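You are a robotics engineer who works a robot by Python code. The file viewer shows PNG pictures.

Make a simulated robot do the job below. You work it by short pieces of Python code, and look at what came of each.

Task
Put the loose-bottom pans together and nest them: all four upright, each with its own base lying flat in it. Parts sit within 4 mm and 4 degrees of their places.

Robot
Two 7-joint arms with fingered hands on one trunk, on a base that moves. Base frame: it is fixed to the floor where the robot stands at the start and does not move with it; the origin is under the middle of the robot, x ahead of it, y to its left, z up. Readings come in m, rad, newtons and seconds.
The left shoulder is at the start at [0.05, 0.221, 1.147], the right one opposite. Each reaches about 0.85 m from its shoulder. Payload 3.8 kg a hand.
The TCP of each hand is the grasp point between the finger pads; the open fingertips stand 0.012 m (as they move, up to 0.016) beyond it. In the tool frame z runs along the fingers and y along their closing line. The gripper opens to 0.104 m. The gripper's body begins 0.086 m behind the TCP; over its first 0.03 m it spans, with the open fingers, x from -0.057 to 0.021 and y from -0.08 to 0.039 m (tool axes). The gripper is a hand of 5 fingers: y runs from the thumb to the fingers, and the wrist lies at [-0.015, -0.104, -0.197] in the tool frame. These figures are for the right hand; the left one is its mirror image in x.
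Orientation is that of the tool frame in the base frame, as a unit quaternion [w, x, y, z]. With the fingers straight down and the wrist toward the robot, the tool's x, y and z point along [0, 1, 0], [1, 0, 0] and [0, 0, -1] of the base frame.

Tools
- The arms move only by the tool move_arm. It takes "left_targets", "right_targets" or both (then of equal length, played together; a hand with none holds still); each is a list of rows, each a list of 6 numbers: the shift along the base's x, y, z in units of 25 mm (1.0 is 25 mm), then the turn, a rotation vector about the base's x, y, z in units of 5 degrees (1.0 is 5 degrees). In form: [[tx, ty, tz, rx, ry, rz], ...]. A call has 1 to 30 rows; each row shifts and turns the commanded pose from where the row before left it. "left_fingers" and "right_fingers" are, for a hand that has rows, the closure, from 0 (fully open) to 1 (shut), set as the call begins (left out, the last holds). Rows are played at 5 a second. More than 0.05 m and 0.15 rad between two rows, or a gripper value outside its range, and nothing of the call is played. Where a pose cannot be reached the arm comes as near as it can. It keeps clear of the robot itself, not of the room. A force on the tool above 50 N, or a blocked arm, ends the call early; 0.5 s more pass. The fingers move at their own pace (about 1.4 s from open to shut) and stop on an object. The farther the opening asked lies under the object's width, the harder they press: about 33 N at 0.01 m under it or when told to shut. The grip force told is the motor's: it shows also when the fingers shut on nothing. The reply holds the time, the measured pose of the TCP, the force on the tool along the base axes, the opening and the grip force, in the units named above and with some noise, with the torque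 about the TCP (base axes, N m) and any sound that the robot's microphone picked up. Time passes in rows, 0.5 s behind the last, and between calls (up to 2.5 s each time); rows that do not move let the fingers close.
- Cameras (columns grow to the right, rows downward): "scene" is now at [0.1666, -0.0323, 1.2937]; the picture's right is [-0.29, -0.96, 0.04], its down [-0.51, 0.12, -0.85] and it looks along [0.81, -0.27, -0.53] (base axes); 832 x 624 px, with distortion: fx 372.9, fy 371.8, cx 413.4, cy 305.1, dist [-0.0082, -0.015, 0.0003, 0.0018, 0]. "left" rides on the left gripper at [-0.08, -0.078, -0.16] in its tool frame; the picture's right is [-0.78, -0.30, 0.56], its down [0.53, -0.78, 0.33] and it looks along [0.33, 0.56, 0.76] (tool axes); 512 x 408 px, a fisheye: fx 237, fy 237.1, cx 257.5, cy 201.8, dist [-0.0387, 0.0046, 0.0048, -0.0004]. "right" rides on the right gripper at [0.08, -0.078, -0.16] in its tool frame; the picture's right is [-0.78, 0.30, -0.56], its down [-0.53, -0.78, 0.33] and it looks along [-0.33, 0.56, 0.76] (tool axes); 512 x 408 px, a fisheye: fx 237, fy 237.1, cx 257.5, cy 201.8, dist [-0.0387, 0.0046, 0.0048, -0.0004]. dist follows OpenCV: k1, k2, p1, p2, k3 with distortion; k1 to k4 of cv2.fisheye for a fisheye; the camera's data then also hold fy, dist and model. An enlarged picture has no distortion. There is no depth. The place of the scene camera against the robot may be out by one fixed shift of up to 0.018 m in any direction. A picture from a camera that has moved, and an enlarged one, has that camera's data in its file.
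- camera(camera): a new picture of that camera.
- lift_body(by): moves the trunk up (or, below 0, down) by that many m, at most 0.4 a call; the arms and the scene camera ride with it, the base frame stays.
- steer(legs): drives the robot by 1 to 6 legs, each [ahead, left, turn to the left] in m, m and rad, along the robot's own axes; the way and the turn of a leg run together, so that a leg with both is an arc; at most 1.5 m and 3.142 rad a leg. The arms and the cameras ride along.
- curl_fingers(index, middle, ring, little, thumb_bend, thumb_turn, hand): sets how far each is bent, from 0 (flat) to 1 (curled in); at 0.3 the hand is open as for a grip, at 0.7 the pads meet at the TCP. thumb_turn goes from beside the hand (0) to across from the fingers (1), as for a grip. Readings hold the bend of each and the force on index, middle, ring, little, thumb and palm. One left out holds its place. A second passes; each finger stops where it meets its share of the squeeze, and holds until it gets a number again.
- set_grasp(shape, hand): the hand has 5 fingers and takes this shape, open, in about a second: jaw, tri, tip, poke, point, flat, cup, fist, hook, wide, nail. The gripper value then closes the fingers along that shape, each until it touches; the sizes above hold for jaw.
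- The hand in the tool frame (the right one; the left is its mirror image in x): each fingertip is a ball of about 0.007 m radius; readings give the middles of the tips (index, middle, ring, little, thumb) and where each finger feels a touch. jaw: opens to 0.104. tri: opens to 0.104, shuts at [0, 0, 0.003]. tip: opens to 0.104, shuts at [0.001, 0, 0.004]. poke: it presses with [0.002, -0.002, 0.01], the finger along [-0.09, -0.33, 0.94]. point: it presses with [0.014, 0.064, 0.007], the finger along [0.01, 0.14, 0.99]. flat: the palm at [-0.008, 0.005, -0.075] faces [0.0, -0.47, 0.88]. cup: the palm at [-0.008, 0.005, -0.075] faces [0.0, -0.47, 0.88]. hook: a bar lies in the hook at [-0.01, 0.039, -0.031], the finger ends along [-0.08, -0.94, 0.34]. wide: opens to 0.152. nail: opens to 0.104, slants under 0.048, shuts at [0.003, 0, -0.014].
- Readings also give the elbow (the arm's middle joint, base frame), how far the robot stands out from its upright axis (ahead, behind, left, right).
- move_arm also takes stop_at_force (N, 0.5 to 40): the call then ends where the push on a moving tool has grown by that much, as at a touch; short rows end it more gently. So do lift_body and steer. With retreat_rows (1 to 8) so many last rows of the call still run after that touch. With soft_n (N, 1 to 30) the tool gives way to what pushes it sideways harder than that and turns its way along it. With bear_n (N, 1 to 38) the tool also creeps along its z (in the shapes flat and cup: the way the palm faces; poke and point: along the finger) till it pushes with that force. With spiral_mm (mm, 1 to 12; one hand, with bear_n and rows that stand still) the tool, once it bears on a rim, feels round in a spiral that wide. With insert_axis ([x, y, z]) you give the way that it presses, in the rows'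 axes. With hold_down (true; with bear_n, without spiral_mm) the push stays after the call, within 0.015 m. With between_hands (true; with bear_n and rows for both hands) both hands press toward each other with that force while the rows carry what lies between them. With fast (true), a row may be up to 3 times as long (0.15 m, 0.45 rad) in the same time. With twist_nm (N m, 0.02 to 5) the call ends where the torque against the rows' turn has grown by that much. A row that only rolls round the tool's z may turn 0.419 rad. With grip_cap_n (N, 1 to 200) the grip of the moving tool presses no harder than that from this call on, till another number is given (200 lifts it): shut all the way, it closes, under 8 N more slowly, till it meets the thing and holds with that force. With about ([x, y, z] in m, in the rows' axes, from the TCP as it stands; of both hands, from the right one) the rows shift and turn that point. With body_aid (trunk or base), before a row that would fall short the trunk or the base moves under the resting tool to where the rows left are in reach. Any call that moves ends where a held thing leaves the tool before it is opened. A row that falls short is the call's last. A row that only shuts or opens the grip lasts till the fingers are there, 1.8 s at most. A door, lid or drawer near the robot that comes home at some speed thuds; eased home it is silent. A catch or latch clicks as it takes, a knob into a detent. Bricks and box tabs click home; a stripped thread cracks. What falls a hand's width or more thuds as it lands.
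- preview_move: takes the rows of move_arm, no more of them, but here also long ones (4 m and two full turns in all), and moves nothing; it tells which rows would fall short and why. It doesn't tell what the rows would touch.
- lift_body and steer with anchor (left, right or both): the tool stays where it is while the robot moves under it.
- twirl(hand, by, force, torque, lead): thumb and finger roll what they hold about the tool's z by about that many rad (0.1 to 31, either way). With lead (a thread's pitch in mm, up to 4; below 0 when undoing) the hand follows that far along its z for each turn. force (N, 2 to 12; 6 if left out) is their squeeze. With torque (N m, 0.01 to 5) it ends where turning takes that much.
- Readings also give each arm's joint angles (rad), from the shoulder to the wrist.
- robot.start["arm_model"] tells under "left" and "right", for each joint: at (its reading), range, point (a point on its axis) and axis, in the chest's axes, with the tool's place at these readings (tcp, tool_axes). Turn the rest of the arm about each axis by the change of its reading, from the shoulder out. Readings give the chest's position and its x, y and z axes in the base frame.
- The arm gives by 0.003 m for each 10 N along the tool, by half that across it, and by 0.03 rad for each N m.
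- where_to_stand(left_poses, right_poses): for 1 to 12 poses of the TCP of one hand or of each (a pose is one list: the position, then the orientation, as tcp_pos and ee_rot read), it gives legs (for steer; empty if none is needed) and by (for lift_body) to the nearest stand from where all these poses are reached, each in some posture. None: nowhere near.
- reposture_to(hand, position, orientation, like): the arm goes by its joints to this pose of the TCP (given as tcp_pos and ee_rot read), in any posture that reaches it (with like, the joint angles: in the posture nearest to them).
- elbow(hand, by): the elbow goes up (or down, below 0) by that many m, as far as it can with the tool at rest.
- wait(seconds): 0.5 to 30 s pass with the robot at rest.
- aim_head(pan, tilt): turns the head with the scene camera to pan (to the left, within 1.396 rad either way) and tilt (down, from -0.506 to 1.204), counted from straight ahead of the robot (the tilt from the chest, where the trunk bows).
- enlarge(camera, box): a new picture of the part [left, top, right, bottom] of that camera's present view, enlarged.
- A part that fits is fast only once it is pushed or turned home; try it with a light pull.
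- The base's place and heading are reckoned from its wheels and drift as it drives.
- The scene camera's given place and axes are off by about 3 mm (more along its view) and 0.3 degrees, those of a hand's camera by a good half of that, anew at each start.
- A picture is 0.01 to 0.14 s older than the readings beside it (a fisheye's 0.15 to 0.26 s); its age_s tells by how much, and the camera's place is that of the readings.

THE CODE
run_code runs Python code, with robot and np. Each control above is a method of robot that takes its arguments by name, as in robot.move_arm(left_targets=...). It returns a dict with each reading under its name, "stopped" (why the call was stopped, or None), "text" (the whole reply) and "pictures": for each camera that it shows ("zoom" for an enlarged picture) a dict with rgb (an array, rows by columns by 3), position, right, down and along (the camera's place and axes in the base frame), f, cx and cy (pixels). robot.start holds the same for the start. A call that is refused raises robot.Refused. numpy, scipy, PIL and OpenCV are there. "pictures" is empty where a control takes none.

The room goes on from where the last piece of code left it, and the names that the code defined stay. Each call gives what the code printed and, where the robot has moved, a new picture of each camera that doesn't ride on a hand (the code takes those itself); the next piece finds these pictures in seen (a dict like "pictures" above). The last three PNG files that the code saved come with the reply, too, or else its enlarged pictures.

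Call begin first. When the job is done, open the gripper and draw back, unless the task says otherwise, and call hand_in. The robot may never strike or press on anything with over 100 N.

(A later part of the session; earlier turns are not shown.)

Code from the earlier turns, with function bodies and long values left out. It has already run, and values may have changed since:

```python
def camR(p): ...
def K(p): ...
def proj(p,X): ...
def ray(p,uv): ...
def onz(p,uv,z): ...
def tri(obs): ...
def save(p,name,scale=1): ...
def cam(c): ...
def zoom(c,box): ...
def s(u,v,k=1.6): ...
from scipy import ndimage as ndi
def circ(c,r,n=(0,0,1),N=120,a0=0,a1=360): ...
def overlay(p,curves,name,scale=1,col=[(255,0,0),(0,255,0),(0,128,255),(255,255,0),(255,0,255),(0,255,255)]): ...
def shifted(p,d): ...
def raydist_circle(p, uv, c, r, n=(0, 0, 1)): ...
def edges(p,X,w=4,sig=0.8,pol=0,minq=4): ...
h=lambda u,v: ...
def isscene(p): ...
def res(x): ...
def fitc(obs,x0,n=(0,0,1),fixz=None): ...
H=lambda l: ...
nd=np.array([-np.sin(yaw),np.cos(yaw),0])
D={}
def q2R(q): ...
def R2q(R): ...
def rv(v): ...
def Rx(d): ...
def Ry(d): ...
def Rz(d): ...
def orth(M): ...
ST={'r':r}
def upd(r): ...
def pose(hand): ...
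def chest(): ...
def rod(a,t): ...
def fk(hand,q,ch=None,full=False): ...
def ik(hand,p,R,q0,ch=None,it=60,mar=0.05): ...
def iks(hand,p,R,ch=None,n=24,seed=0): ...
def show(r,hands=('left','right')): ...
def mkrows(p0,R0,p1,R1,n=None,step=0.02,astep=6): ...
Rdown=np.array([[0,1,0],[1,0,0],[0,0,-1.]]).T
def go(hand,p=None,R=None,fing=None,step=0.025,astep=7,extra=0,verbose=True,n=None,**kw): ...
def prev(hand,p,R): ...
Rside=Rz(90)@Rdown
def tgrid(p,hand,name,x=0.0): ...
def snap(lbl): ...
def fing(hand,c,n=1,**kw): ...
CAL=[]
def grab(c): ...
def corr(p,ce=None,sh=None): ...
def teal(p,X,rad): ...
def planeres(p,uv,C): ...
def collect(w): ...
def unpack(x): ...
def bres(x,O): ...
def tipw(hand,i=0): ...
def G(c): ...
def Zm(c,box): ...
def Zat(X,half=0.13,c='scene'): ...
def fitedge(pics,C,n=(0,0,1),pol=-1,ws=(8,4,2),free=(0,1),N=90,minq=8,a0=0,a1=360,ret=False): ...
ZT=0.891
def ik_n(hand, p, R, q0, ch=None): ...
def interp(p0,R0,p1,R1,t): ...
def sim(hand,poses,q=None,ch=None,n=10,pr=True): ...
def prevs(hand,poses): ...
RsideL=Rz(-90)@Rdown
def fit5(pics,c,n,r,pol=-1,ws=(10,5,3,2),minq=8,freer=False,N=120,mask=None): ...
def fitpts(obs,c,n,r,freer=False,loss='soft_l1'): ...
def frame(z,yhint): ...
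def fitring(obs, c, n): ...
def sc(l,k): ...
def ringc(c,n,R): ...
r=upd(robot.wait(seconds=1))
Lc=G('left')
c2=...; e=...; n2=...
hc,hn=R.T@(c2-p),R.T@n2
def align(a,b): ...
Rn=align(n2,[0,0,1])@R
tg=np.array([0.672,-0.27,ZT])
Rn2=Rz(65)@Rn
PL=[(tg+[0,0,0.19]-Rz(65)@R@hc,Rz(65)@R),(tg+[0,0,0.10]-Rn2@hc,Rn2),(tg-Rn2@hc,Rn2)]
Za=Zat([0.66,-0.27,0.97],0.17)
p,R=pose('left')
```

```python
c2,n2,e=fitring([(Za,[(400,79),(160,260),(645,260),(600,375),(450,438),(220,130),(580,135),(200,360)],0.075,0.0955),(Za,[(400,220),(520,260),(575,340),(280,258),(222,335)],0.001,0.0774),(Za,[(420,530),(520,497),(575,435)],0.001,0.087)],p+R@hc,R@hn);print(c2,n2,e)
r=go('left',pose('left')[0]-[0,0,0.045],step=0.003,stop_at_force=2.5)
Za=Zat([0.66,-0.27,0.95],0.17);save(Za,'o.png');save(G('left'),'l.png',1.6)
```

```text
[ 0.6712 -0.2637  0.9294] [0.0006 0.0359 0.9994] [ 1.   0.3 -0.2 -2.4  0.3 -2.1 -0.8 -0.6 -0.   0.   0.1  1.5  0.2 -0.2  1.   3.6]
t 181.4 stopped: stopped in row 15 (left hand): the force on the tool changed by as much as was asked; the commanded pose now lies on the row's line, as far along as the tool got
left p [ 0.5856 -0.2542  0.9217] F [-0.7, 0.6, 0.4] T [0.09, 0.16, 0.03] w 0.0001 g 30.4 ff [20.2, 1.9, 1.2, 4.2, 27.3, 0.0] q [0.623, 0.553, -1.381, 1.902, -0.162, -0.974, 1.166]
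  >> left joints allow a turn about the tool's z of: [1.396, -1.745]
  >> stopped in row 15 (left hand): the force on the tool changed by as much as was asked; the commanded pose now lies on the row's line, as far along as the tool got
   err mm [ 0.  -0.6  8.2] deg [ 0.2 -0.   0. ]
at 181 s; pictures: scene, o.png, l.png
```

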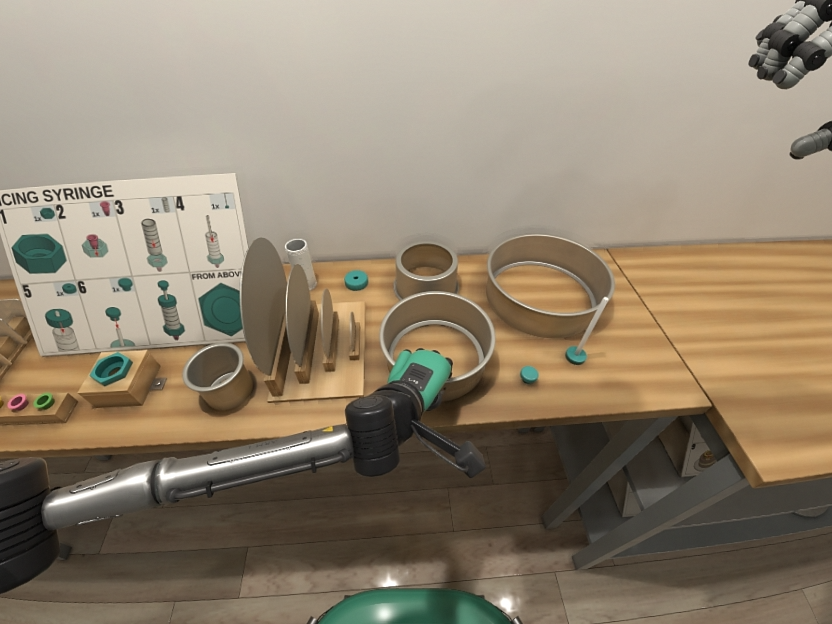

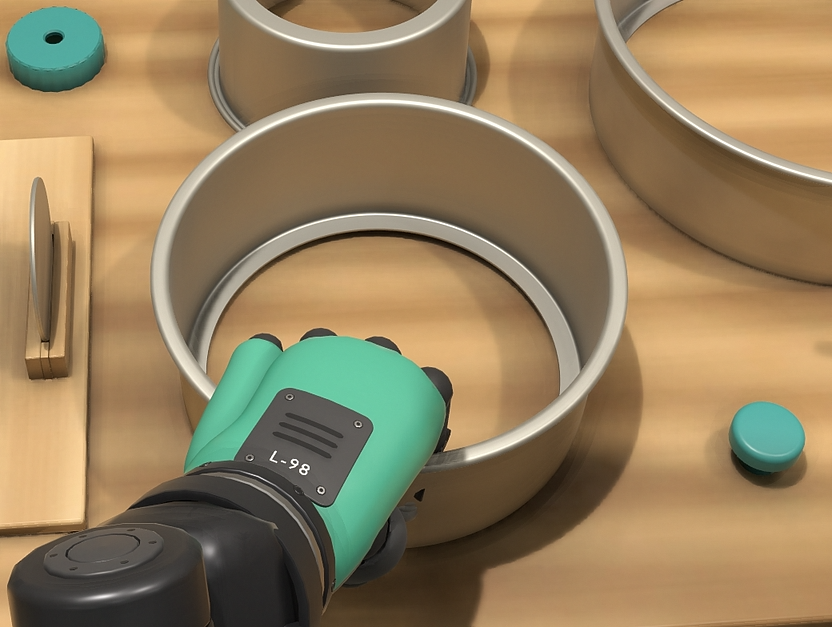

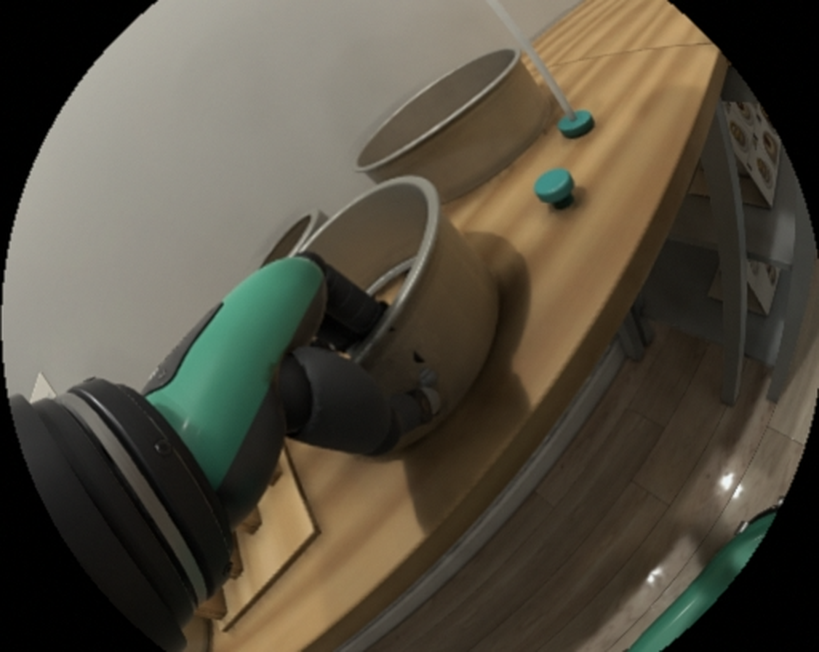

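```python
go('left',pose('left')[0]-[0,0,0.0015],verbose=False)
fing('left',0.85,3);r=fing('left',0.55,4);show(r,('left',))
p,R=pose('left');go('left',p+[-0.005,0,0.09],step=0.012,verbose=False)
go('left',[0.55,-0.10,1.20],Rz(-25)@Rdown,verbose=False)
upd(robot.wait(seconds=0.5))
Za=Zat([0.67,-0.265,0.94],0.13);save(Za,'o.png');Lc=G('left')
def rimprofile(p,c,z,ang,r0,r1):
    rs=np.arange(r0,r1,0.0005);X=np.c_[c[0]+rs*np.cos(np.radians(ang)),c[1]+rs*np.sin(np.radians(ang)),np.full(len(rs),z)];u=proj(p,X)
    return rs,ndi.map_coordinates(p['rgb'].astype(float).mean(2),[u[:,1],u[:,0]],order=1)
overlay(Za,[circ([0.671,-0.265,ZT+0.0015],0.0774),circ([0.671,-0.265,ZT+0.075],0.0955),circ([0.671,-0.265,ZT+0.075],0.089)],'o2.png')
```

```text
t 185.0 stopped: None
left p [ 0.5842 -0.2537  0.9201] F [-0.1, -0.1, -0.4] T [-0.02, 0.0, -0.03] w 0.0452 g 0.1 ff [0.0, 0.1, 0.0, 0.0, 0.1, 0.1] q [0.62, 0.553, -1.382, 1.897, -0.175, -0.967, 1.173]
  >> left joints allow a turn about the tool's z of: [1.396, -1.745]
at 191 s; pictures: scene, o.png, o2.png
```

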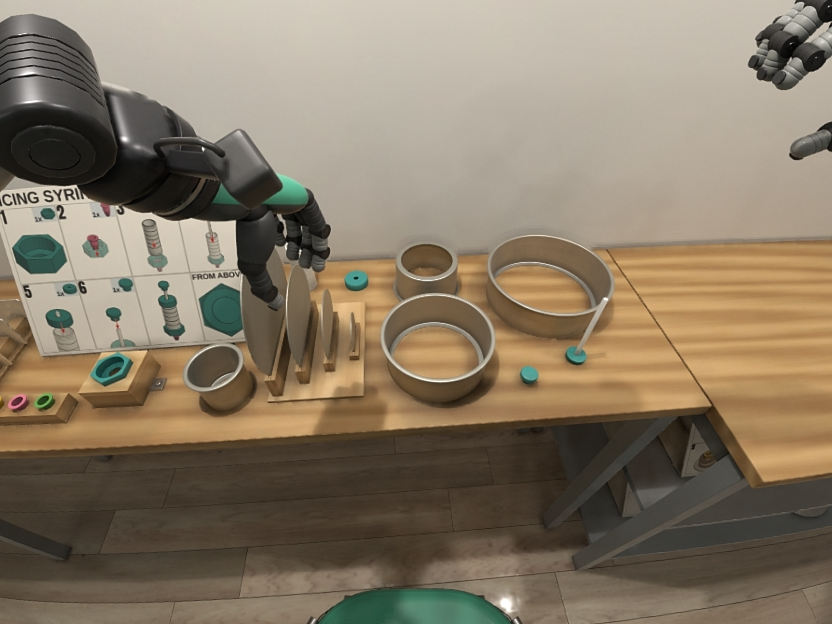

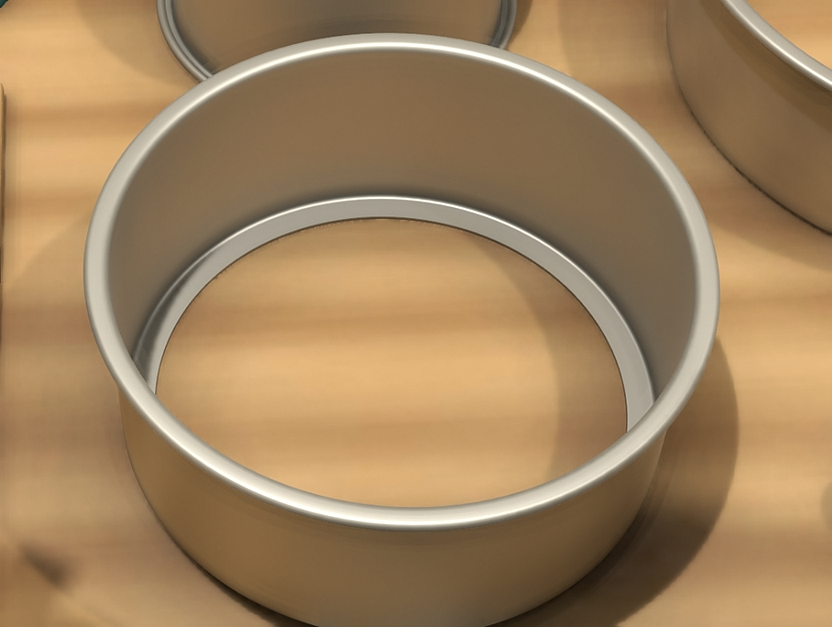

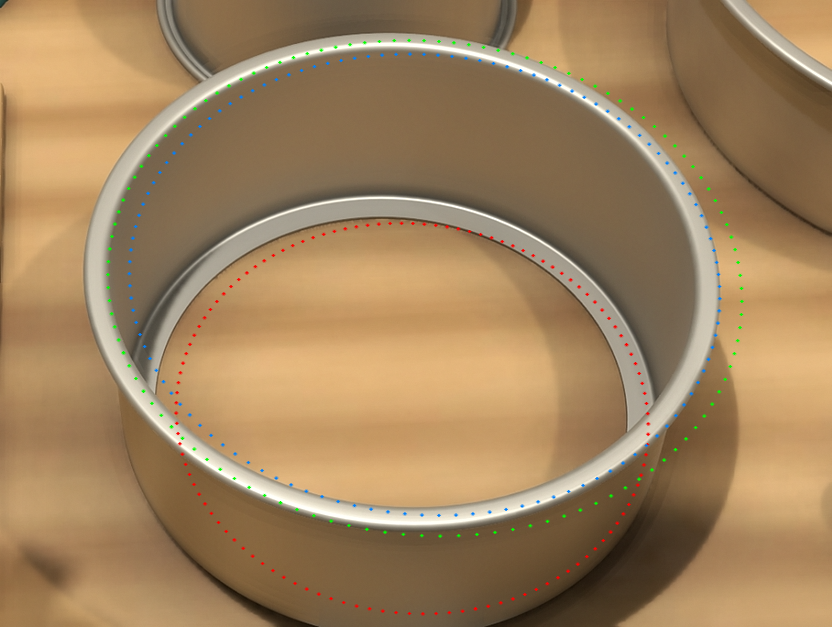

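```python
Ch,e,n=fitedge([Za],[0.674,-0.258,ZT+0.0015,0.0774],free=(0,1,3),pol=0,ws=(4,2,1),a0=-110,a1=110);print('hole',Ch,e,n)
Ci,e,n=fitedge([Za],[0.674,-0.258,ZT+0.075,0.0885],free=(0,1,3),pol=-1,ws=(3,2,1));print('rim in',Ci,e,n)
Co,e,n=fitedge([Za],[0.674,-0.258,ZT+0.075,0.0955],free=(0,1,3),pol=1,ws=(3,2,1));print('rim out',Co,e,n)
X=onz(Za,[(380,196),(500,217),(600,280),(650,385),(250,225),(165,305)],ZT+0.002);print('ledge outer',np.hypot(*(X[:,:2]-Ch[:2]).T))
go('left',[0.60,0.0,1.24],Rz(-60)@Rdown,verbose=False);upd(robot.wait(seconds=0.5))
Zd=Zat([0.70,-0.04,1.0],0.17);Lc=G('left')
pics=[Zd,corr(CAL[0]),corr(CAL[1]),corr(CAL[2])]
DD={}
for k in (1,2,3,4):
    DD[k]=D[k][0].copy();DD[k][2]-=0.004
overlay(Zd,[circ(DD[k][:3],DD[k][3],nd) for k in DD],'o.png');overlay(Lc,[circ(DD[k][:3],DD[k][3],nd) for k in DD],'l.png',2);overlay(pics[1],[circ(DD[k][:3],DD[k][3],nd) for k in DD],'r.png',2)
```

```text
hole [ 0.6736 -0.2581  0.8925  0.0779] 0.05 83
rim in [ 0.6735 -0.2584  0.966   0.0899] 0.06 90
rim out [ 0.6743 -0.2583  0.966   0.0954] 0.11 90
ledge outer [0.0869 0.0879 0.089  0.0865 0.0869 0.0844]
at 193 s; pictures: scene, o.png, l.png, r.png
```

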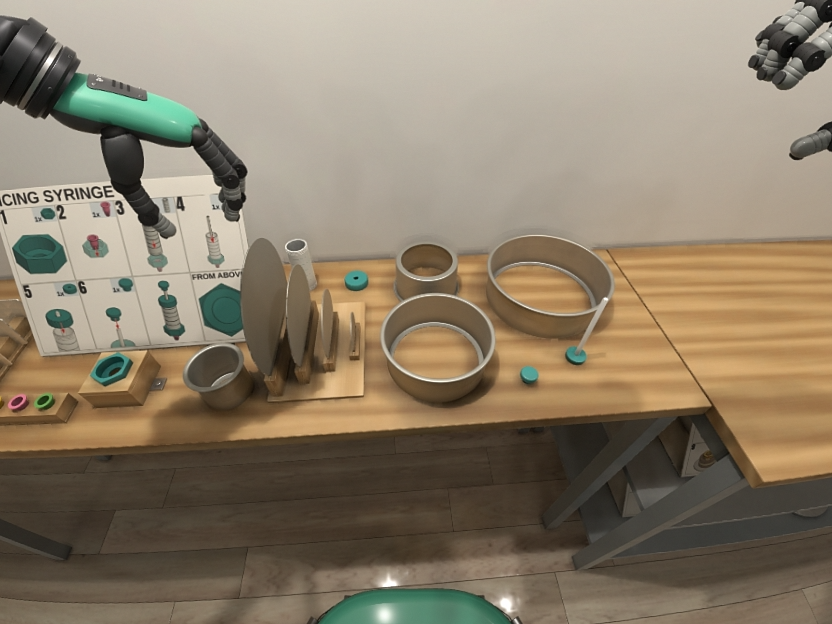

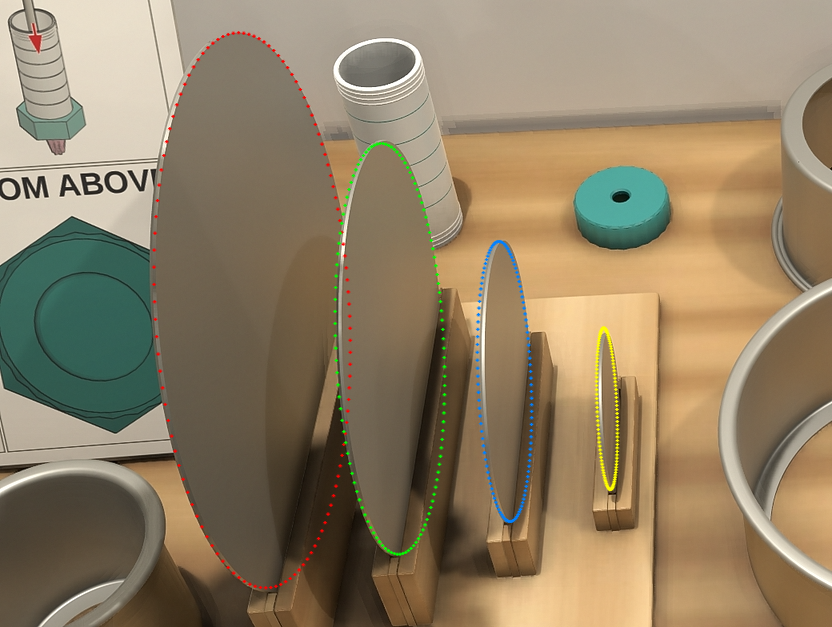

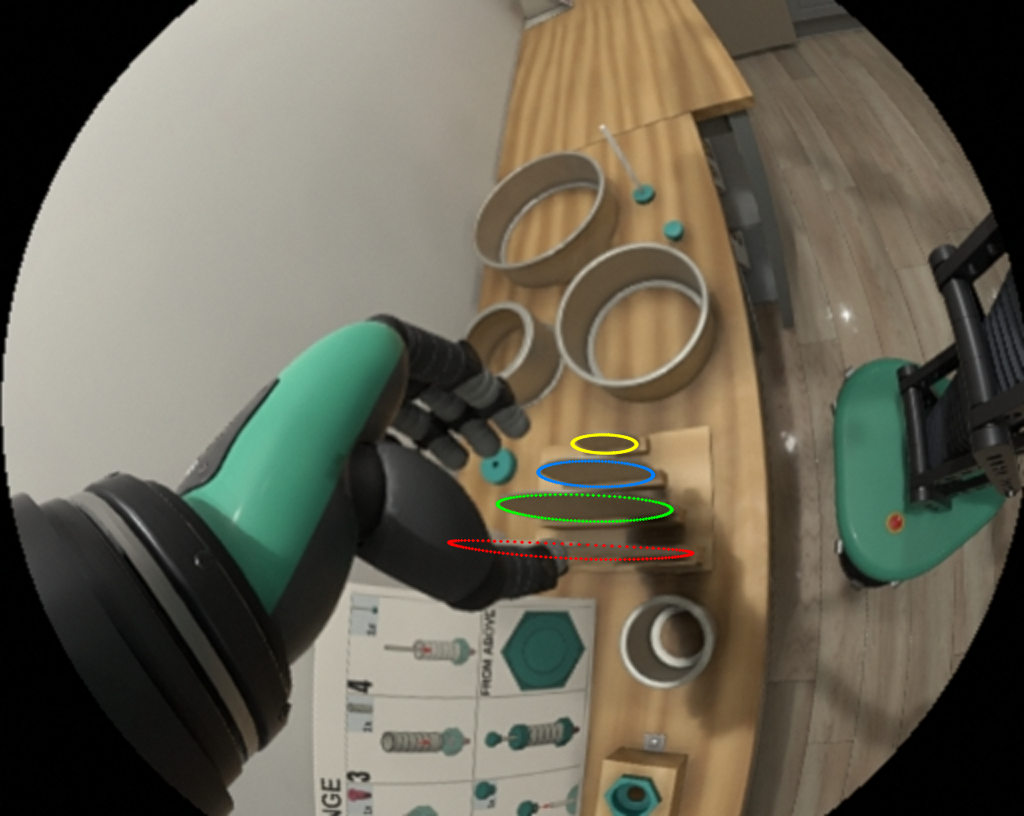

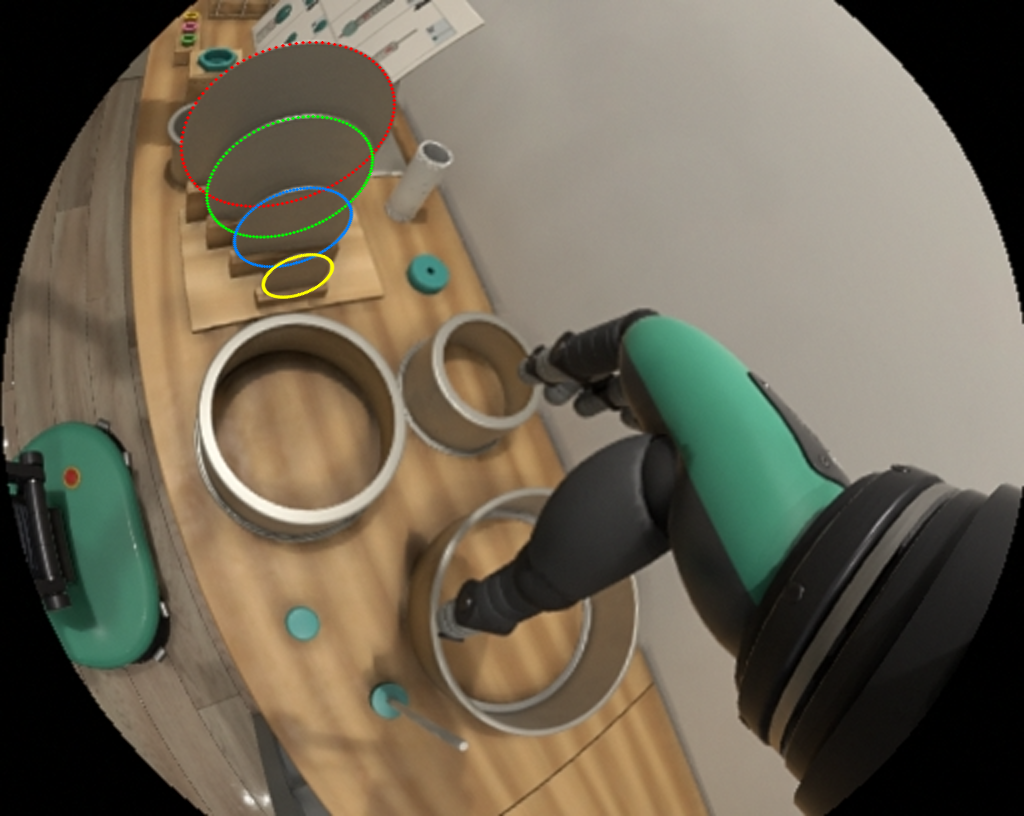

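```python
upd(robot.set_grasp(shape='tri',hand='left'))
Rg=Rz(4)@Rx(8)@RsideL
top2=np.array([0.6977,-0.0278,1.0683]);gp=top2+[0,0,-0.015]
go('left',gp+[0,-0.012,0.10],Rg,fing=0.86,extra=5,verbose=False)
go('left',gp+[0,-0.002,0.035],Rg,step=0.01,stop_at_force=3)
print(ST['r']['left_fingertips'],[tipw('left',i) for i in (0,1,4)])
Zd=Zat([0.70,-0.03,1.08],0.10);Lc=G('left')
overlay(Zd,[circ(DD[2][:3],DD[2][3],nd),[tipw('left',i) for i in (0,1,4)]],'o.png');overlay(Lc,[circ(DD[2][:3],DD[2][3],nd),[tipw('left',i) for i in (0,1,4)]],'l.png',2)
```

```text
t 199.6 stopped: None
left p [ 0.6966 -0.0299  1.0887] F [-0.3, 0.1, 0.3] T [0.02, 0.03, 0.03] w 0.0152 g 0.1 ff [0.1, 0.1, 0.0, 0.0, 0.0, 0.0] q [1.101, 0.67, -0.906, 1.306, 1.552, -1.518, -1.016]
  >> left joints allow a turn about the tool's z of: [1.047, -4.189]
   err mm [-1.1 -0.1  0.4] deg [-0.4 -0.4 -0.3]
[[-0.0091, 0.0134, 0.0047], [0.0085, 0.0138, 0.0039], [0.0251, -0.0071, -0.0557], [0.0366, -0.0081, -0.0615], [-0.0006, -0.0145, 0.003]] [array([ 0.6884, -0.0431,  1.0822]), array([ 0.706 , -0.0425,  1.0831]), array([ 0.6951, -0.0152,  1.0876])]
at 200 s; pictures: scene, o.png, l.png
```

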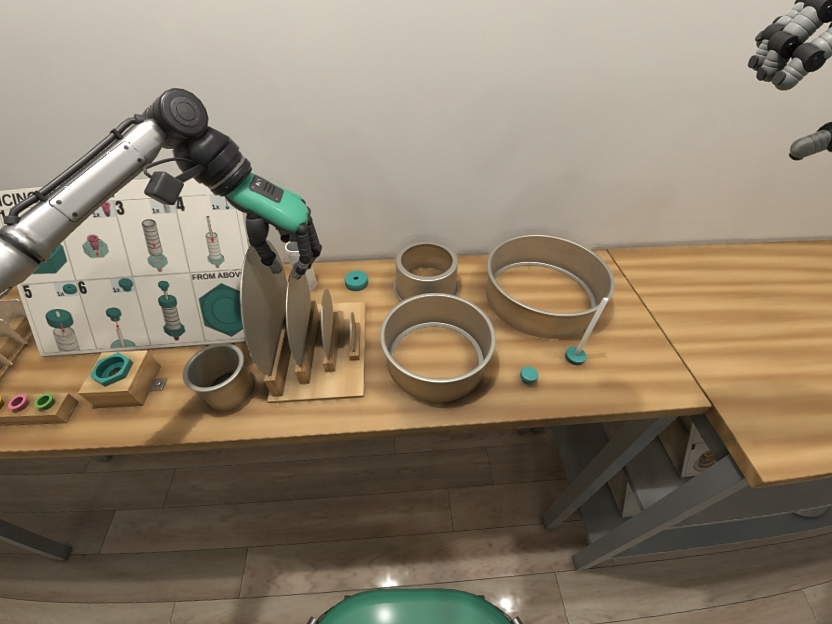

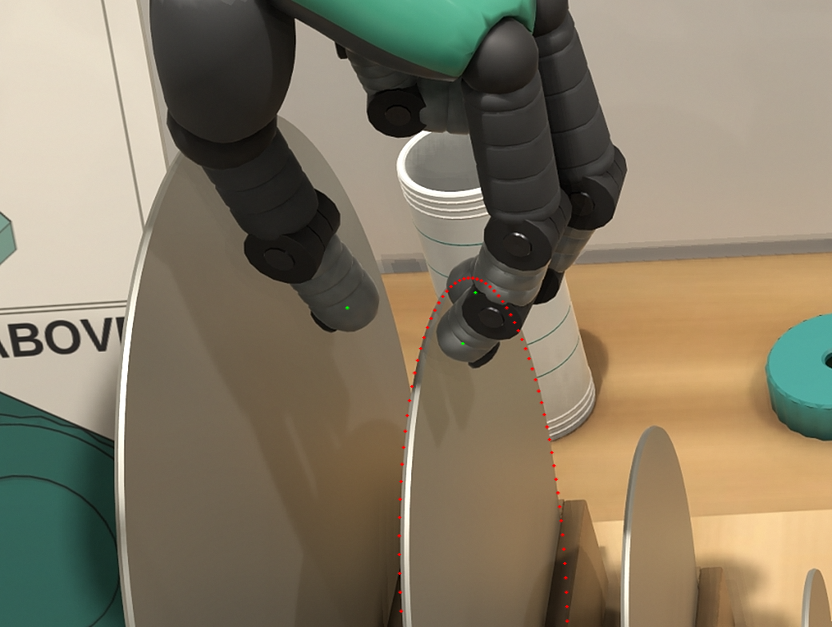

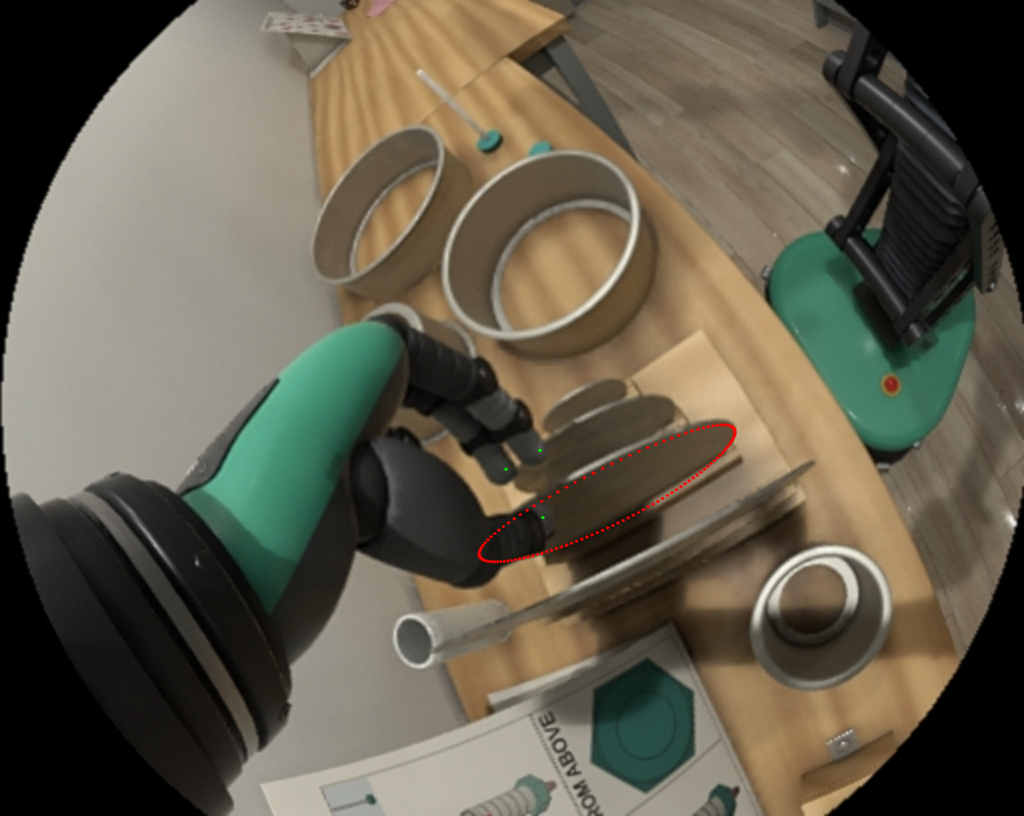

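```python
go('left',gp+[0,-0.0012,0],Rg,step=0.006,stop_at_force=3)
r=fing('left',1.0,5);show(r,('left',));print(r['left_fingertips'])
go('left',pose('left')[0]+[0,0,0.03],Rz(4)@Rx(4)@RsideL,step=0.005)
go('left',pose('left')[0]+[0,0,0.04],Rz(4)@RsideL,step=0.008)
Zd=Zat([0.70,-0.03,1.06],0.16);save(Zd,'o.png')
```

```text
t 201.6 stopped: None
left p [ 0.6975 -0.0284  1.0541] F [-0.6, 0.3, -0.4] T [-0.01, -0.02, 0.01] w 0.0152 g 0.0 ff [0.0, 0.0, 0.0, 0.0, 0.0, 0.0] q [1.051, 0.66, -0.92, 1.276, 1.525, -1.471, -1.047]
  >> left joints allow a turn about the tool's z of: [1.047, -2.443]
   err mm [-0.2  0.6  0.8] deg [-0.1  0.2  0.1]
t 203.7 stopped: None
left p [ 0.6975 -0.0282  1.0542] F [0.4, -0.7, -0.3] T [-0.1, 0.0, -0.04] w 0.0001 g 33.1 ff [13.1, 16.3, 0.0, 0.0, 28.8, 0.0] q [1.051, 0.66, -0.918, 1.276, 1.527, -1.471, -1.049]
  >> left joints allow a turn about the tool's z of: [1.047, -2.443]
[[-0.0072, 0.0048, 0.0031], [0.0089, 0.0048, 0.0027], [0.0251, -0.0054, -0.0642], [0.0377, -0.0059, -0.0693], [0.0002, -0.0066, 0.0021]]
t 205.5 stopped: None
left p [ 0.6982 -0.028   1.0846] F [-0.5, -0.2, -0.5] T [-0.02, 0.0, -0.01] w 0.0001 g 33.1 ff [13.4, 15.4, 0.0, 0.0, 28.6, 0.1] q [1.068, 0.675, -0.871, 1.292, 1.578, -1.503, -1.049]
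  >> left joints allow a turn about the tool's z of: [1.047, -4.189]
   err mm [0.7 0.2 0.4] deg [ 0.8 -0.1 -0.1]
t 207.1 stopped: None
left p [ 0.6978 -0.0277  1.1257] F [-0.3, 0.2, -1.0] T [0.01, -0.01, 0.0] w 0.0001 g 33.0 ff [13.8, 14.8, 0.0, 0.1, 28.6, 0.0] q [1.091, 0.689, -0.803, 1.292, 1.655, -1.545, -1.04]
  >> left joints allow a turn about the tool's z of: [1.047, -4.189]
   err mm [-0.4  0.3  1.1] deg [-0.6  0.2  0. ]
at 207 s; pictures: scene, o.png
```

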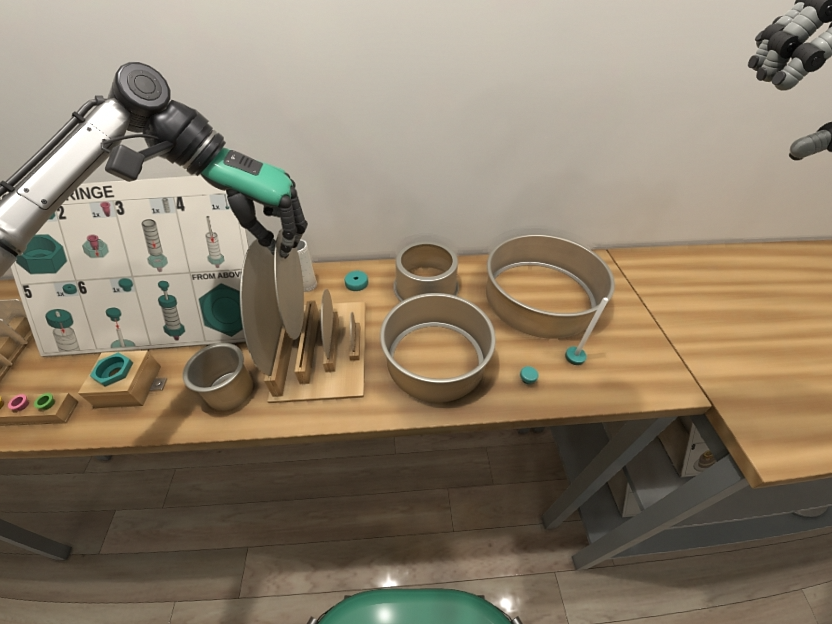

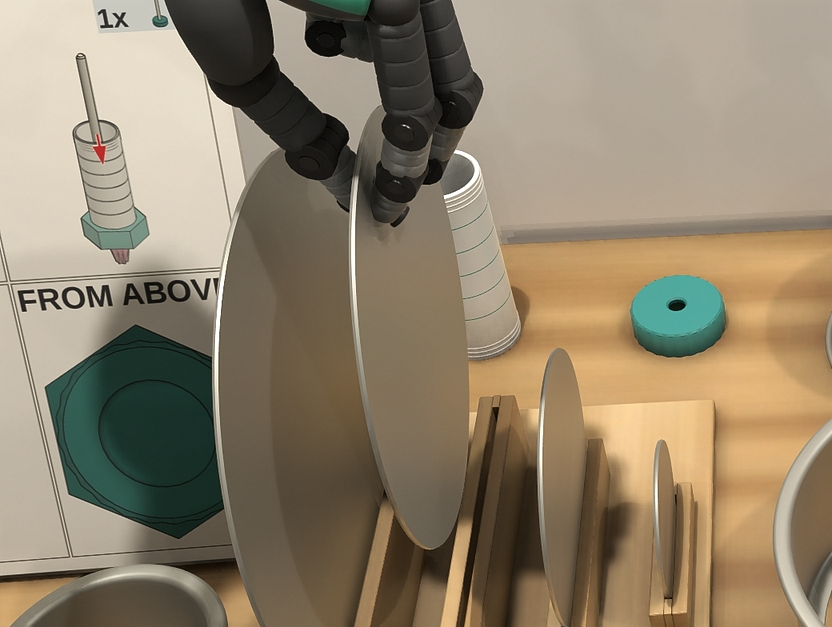

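```python
def Rins(psi,pit):
    a,b=np.radians(psi),np.radians(pit);return frame([np.cos(a)*np.cos(b),np.sin(a)*np.cos(b),-np.sin(b)],[np.cos(a)*np.sin(b),np.sin(a)*np.sin(b),np.cos(b)])
A2=np.array([0.6738,-0.2582,ZT])
psi=-25
PL=[(np.array([0.695,-0.03,1.22]),Rz(4)@RsideL),(np.array([0.63,-0.20,1.22]),Rins(-50,80)),(np.array([0.60,-0.22,1.14]),Rins(psi,22)),(np.array([0.62,-0.232,0.98]),Rins(psi,22)),(np.array([0.62,-0.232,0.975]),Rins(psi,45))]
sim('left',PL);prevs('left',PL)
for p_,R_ in PL[:3]: r=go('left',p_,R_,step=0.02,astep=4,verbose=False)
r=upd(robot.wait(seconds=1));show(r,('left',));print(r['left_fingertips'])
Zd=Zat([0.66,-0.25,1.08],0.15);save(Zd,'o.png');Lc=G('left');save(Lc,'l.png',2)
```

```text
left [ 0.695 -0.03   1.22 ] err 0.0001 margin 0.41 q [ 1.37  0.73 -0.98  1.28  1.83 -1.6  -0.95] elbow [0.41 0.18 1.3 ] wrist [0.7  0.08 1.42]
left [ 0.63 -0.2   1.22] err 0.0 margin 0.49 q [ 1.35  0.78 -1.13  1.99  1.29 -1.1   0.31] elbow [0.4  0.19 1.3 ] wrist [ 0.55 -0.09  1.4 ]
left [ 0.6  -0.22  1.14] err 0.0002 margin 0.15 q [ 0.12  0.66 -0.88  2.21 -1.32 -0.6   1.7 ] elbow [0.23 0.16 1.09] wrist [ 0.41 -0.11  1.12]
left [ 0.62  -0.232  0.98 ] err 0.0 margin 0.36 q [ 0.26  0.54 -1.17  1.63 -1.84 -0.82  2.33] elbow [0.26 0.13 1.08] wrist [ 0.43 -0.12  0.96]
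left [ 0.62  -0.232  0.975] err 0.0 margin 0.61 q [ 0.25  0.59 -1.05  1.9  -0.93 -0.6   1.5 ] elbow [0.26 0.14 1.09] wrist [ 0.43 -0.13  1.04]
6 rows each: every row is in reach
t 216.0 stopped: None
left p [ 0.5993 -0.221   1.1391] F [0.5, -0.4, -1.1] T [0.02, 0.08, -0.02] w 0.0001 g 32.9 ff [13.3, 16.6, 0.1, 0.1, 30.7, 0.1] q [-0.269, 0.211, -0.487, 2.213, -1.105, -0.108, 1.134]
[[-0.0064, 0.0049, 0.0034], [0.009, 0.0048, 0.0038], [0.0251, -0.0038, -0.0664], [0.0368, -0.0052, -0.0709], [0.0003, -0.0059, 0.0]]
at 216 s; pictures: scene, o.png, l.png
```

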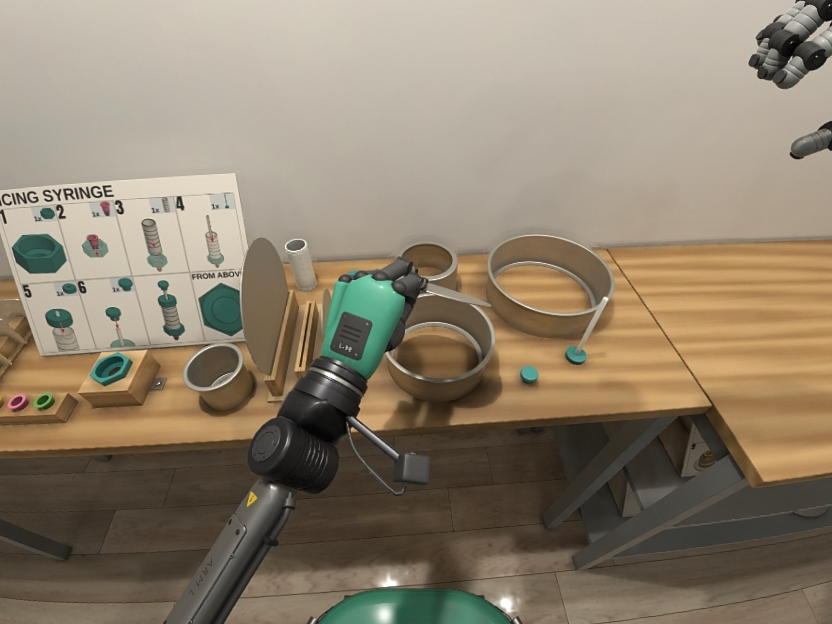

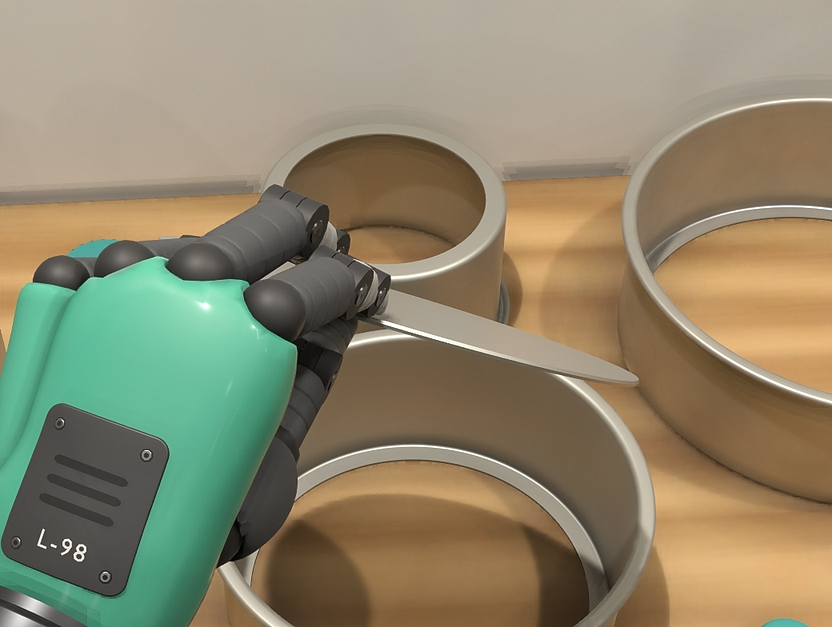

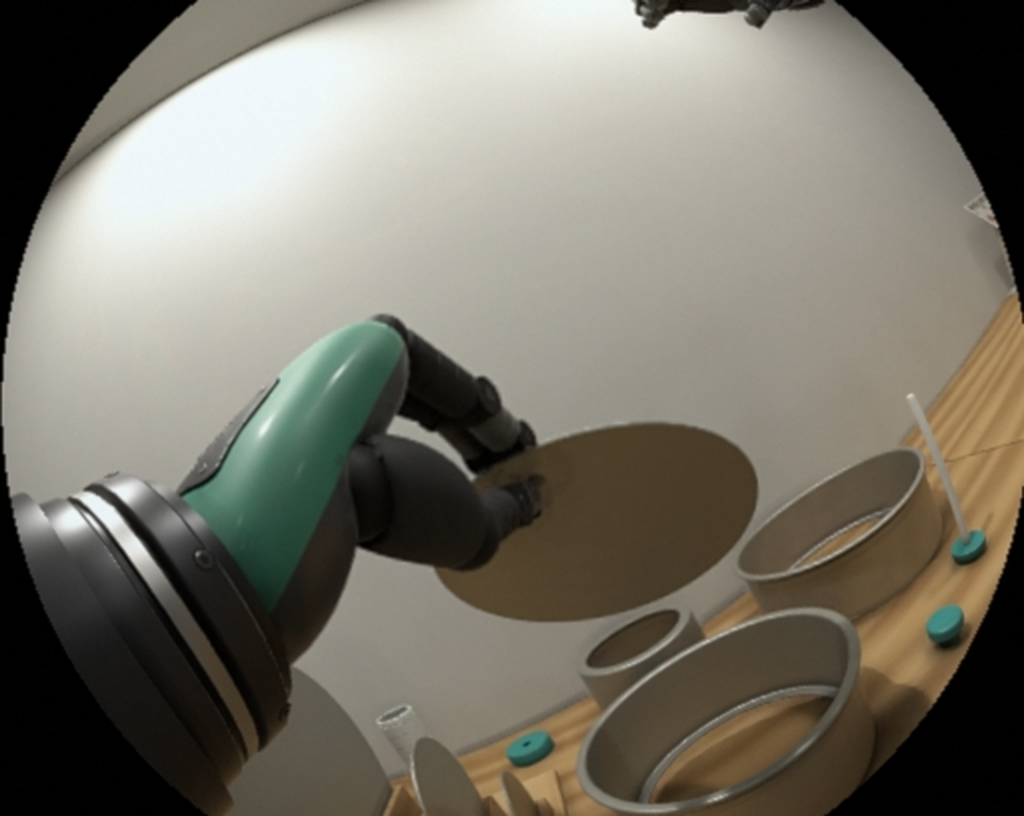

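```python
def disc_guess(hand,R_,depth,droop):
    p,R=pose(hand);Rd=R@Rx(droop)   # positive droop: far edge toward the thumb side
    return p+R@[0,-0.001,0.002]+Rd[:,2]*(R_-depth),Rd[:,1]
def disc_report(hand,c,n,R_):
    p,R=pose(hand);a=R.T@(c-p);b=R.T@n;b=b*np.sign(b[1]);nn=R@b
    th=np.degrees(np.arccos(nn[2]));hd=np.degrees(np.arctan2(nn[1],nn[0]))
    print('in tool c',a,'n',b,'droop',np.degrees(np.arctan2(b[2],b[1])).round(1),'depth',round(R_-np.linalg.norm(a-[0,-0.001,0.002]),4),'| world c',c,'tilt',th.round(1),'heading',hd.round(1))
    return a,b
c,n=disc_guess('left',0.085,0.018,22)
c,n,rr,md,cnt=fitpts([(Lc,sc([(650,423),(758,490),(700,577),(560,621),(440,575),(570,436),(730,440)],2)),(Zd,[(638,381),(520,330),(420,298),(500,357)])],c,n,0.085);print(md)
c,n,rr,md,cnt=fit5([Lc],c,n,0.085,pol=-1,ws=(3,2));print(md,cnt)
dc,dn=disc_report('left',c,n,0.085)
overlay(Zd,[circ(c,0.085,n)],'o.png');overlay(Lc,[circ(c,0.085,n),circ(A2+[0,0,0.075],0.0885),circ(A2+[0,0,0.0015],0.0777)],'l.png',2)
```

```text
0.12
Traceback (most recent call last):
  File "code46", line 12, in <module>
    c,n,rr,md,cnt=fit5([Lc],c,n,0.085,pol=-1,ws=(3,2));print(md,cnt)
                  ~~~~^^^^^^^^^^^^^^^^^^^^^^^^^^^^^^^^
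  File "code30", line 7, in fit5
    c,n,r,md,cnt=fitpts(obs,c,n,r,freer,loss='cauchy')
                 ~~~~~~^^^^^^^^^^^^^^^^^^^^^^^^^^^^^^^
  File "code30", line 17, in fitpts
    o=least_squares(f,np.zeros(6),loss=loss,f_scale=0.5,x_scale=0.01)
  File "code30", line 16, in f
    return np.r_[np.concatenate([raydist_circle(p,np.array(e,float),cc,rr,nn)/p['f']*np.linalg.norm(cc-p['position'])*1000 for p,e in obs]),x*3]
                 ~~~~~~~~~~~~~~^^^^^^^^^^^^^^^^^^^^^^^^^^^^^^^^^^^^^^^^^^^^^^^^^^^^^^^^^^^^^^^^^^^^^^^^^^^^^^^^^^^^^^^^^^^^^^^^^^^^^^^^^^^^
ValueError: need at least one array to concatenate
at 216 s; pictures: none, as the robot has not moved
```

```python
_edges0=edges
def edges(p,X,w=4,sig=0.8,pol=0,minq=4):
    P=proj(p,X);T=np.gradient(P,axis=0);Nn=np.c_[T[:,1],-T[:,0]]
    sgn=np.sign(((P.mean(0)-P)*Nn).sum())   # +1: normal points inward
    return _edges0(p,X,w,sig,pol*sgn,minq)
c,n,rr,md,cnt=fit5([Lc],c,n,0.085,pol=-1,ws=(3,2));print(md,cnt)
dc,dn=disc_report('left',c,n,0.085)
overlay(Zd,[circ(c,0.085,n)],'o.png');overlay(Lc,[circ(c,0.085,n),circ(A2+[0,0,0.075],0.0885),circ(A2+[0,0,0.0015],0.0777)],'l.png',2)
```

```text
0.18 106
in tool c [ 0.0008 -0.0218  0.0634] n [-0.0049  0.942   0.3355] droop 19.6 depth 0.0202 | world c [ 0.6453 -0.2413  1.0947] tilt 42.0 heading -24.8
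at 216 s; pictures: o.png, l.png
```

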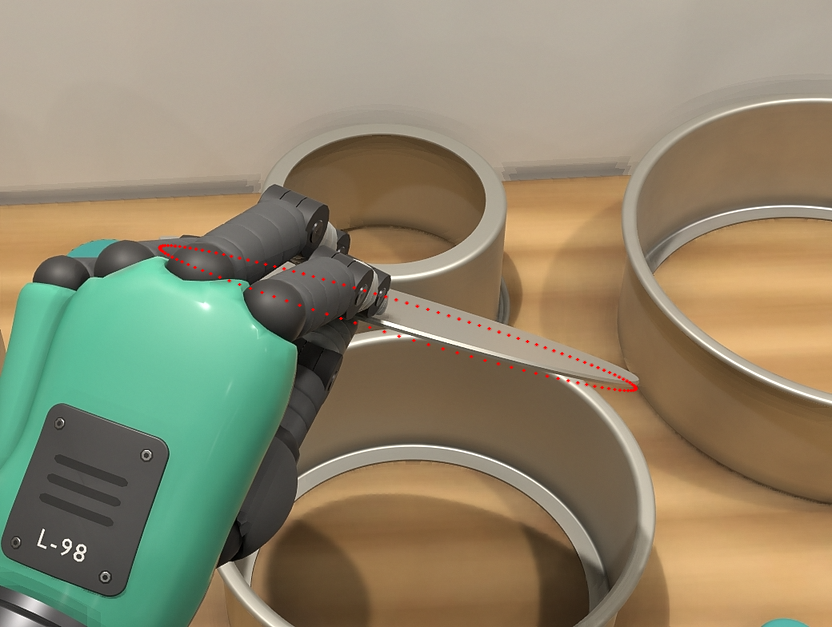

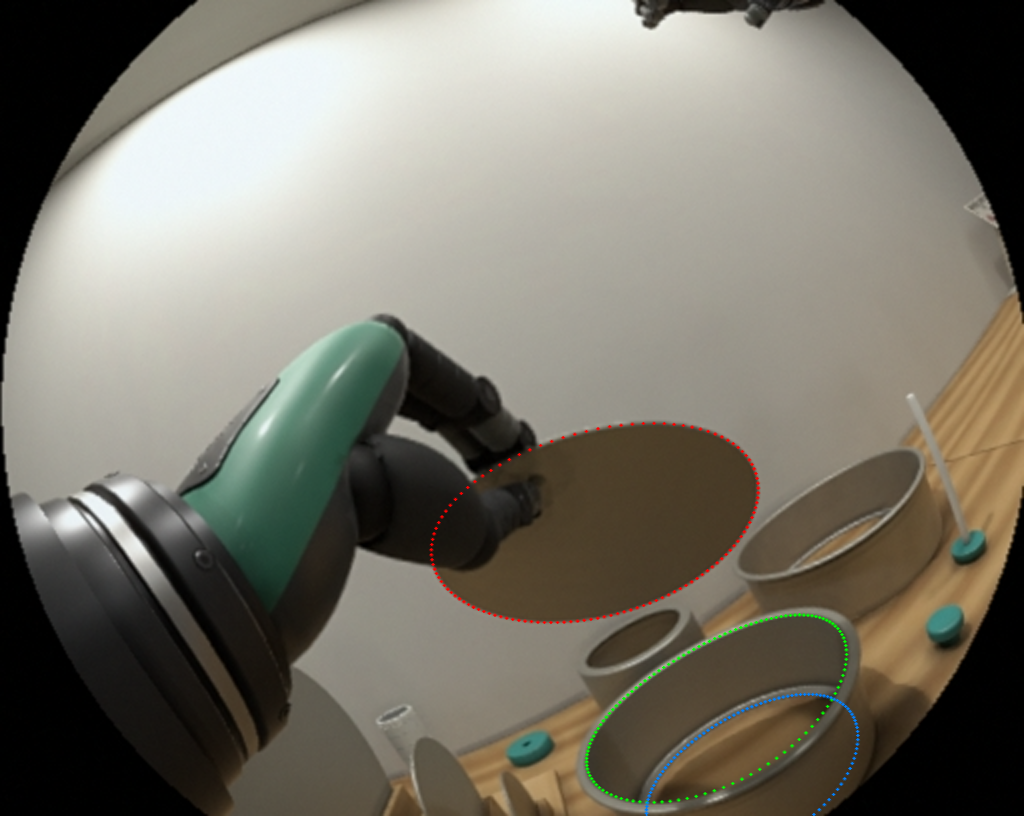

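```python
def place_disc(hand,dc,dn,R_,A,psi,th,s_,h,z0=0.003):
    # tool pose that puts the held disc at tilt th, centre s_ ahead of the ring axis, foot h over the ledge
    a,b=np.radians(psi),np.radians(th);hv=np.array([np.cos(a),np.sin(a),0]);nw=hv*np.sin(b)+np.array([0,0,np.cos(b)])
    dr=np.degrees(np.arctan2(dn[2],dn[1]));R=Rins(psi,th-dr);R=align(R@dn,nw)@R
    c=np.array(A)+hv*s_+[0,0,z0+R_*np.sin(b)+h]
    return c-R@dc,R
def track(hand,R_,pol=-1):
    upd(robot.wait(seconds=0.5));P=G(hand);p,R=pose(hand)
    c,n,rr,md,cnt=fit5([P],p+R@dc,R@dn,R_,pol=pol,ws=(5,3,2));print('fit',md,cnt);return P,c,n
p_,R_=place_disc('left',dc,dn,0.085,A2,psi,40,0.006,0.09);go('left',p_,R_,step=0.015)
Lc,c,n=track('left',0.085);dc,dn=disc_report('left',c,n,0.085)
Cl,e,k=fitedge([Lc],[*A2[:2],ZT+0.075,0.0954],pol=1,ws=(4,2));print('ring from hand cam',Cl,e,k)
p_,R_=place_disc('left',dc,dn,0.085,A2,psi,40,0.006,0.03);go('left',p_,R_,step=0.008,stop_at_force=3)
p,R=pose('left');Zd=Zat([0.66,-0.25,0.97],0.13);overlay(Zd,[circ(p+R@dc,0.085,R@dn),circ(A2+[0,0,0.075],0.0885)],'o.png');save(G('left'),'l.png',2)
```

```text
t 217.9 stopped: None
left p [ 0.6321 -0.2393  1.0811] F [0.0, 0.0, -0.9] T [0.02, 0.08, -0.02] w 0.0001 g 32.6 ff [13.7, 16.5, 0.0, 0.0, 31.4, 0.0] q [-0.002, 0.394, -0.728, 1.922, -1.881, -0.405, 2.107]
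  >> left joints allow a turn about the tool's z of: [5.236, -0.698]
   err mm [ 0.2  0.3 -0.1] deg [ 0.   0.1 -0.4]
fit 0.15 97
in tool c [ 0.0018 -0.022   0.0631] n [-0.0126  0.9429  0.3328] droop 19.4 depth 0.0203 | world c [ 0.6788 -0.2596  1.0383] tilt 40.1 heading -26.1
ring from hand cam [ 0.6735 -0.2588  0.966   0.0954] 0.52 73
t 221.3 stopped: None
left p [ 0.6324 -0.2409  1.0226] F [0.5, 0.8, -1.7] T [0.0, 0.09, -0.02] w 0.0001 g 32.7 ff [13.8, 17.3, 0.0, 0.1, 32.1, 0.0] q [0.082, 0.422, -0.878, 1.719, -2.021, -0.606, 2.318]
  >> left joints allow a turn about the tool's z of: [5.061, -0.873]
   err mm [ 0.5 -0.2  1.2] deg [-0.1 -0.3  0.2]
at 221 s; pictures: scene, o.png, l.png
```

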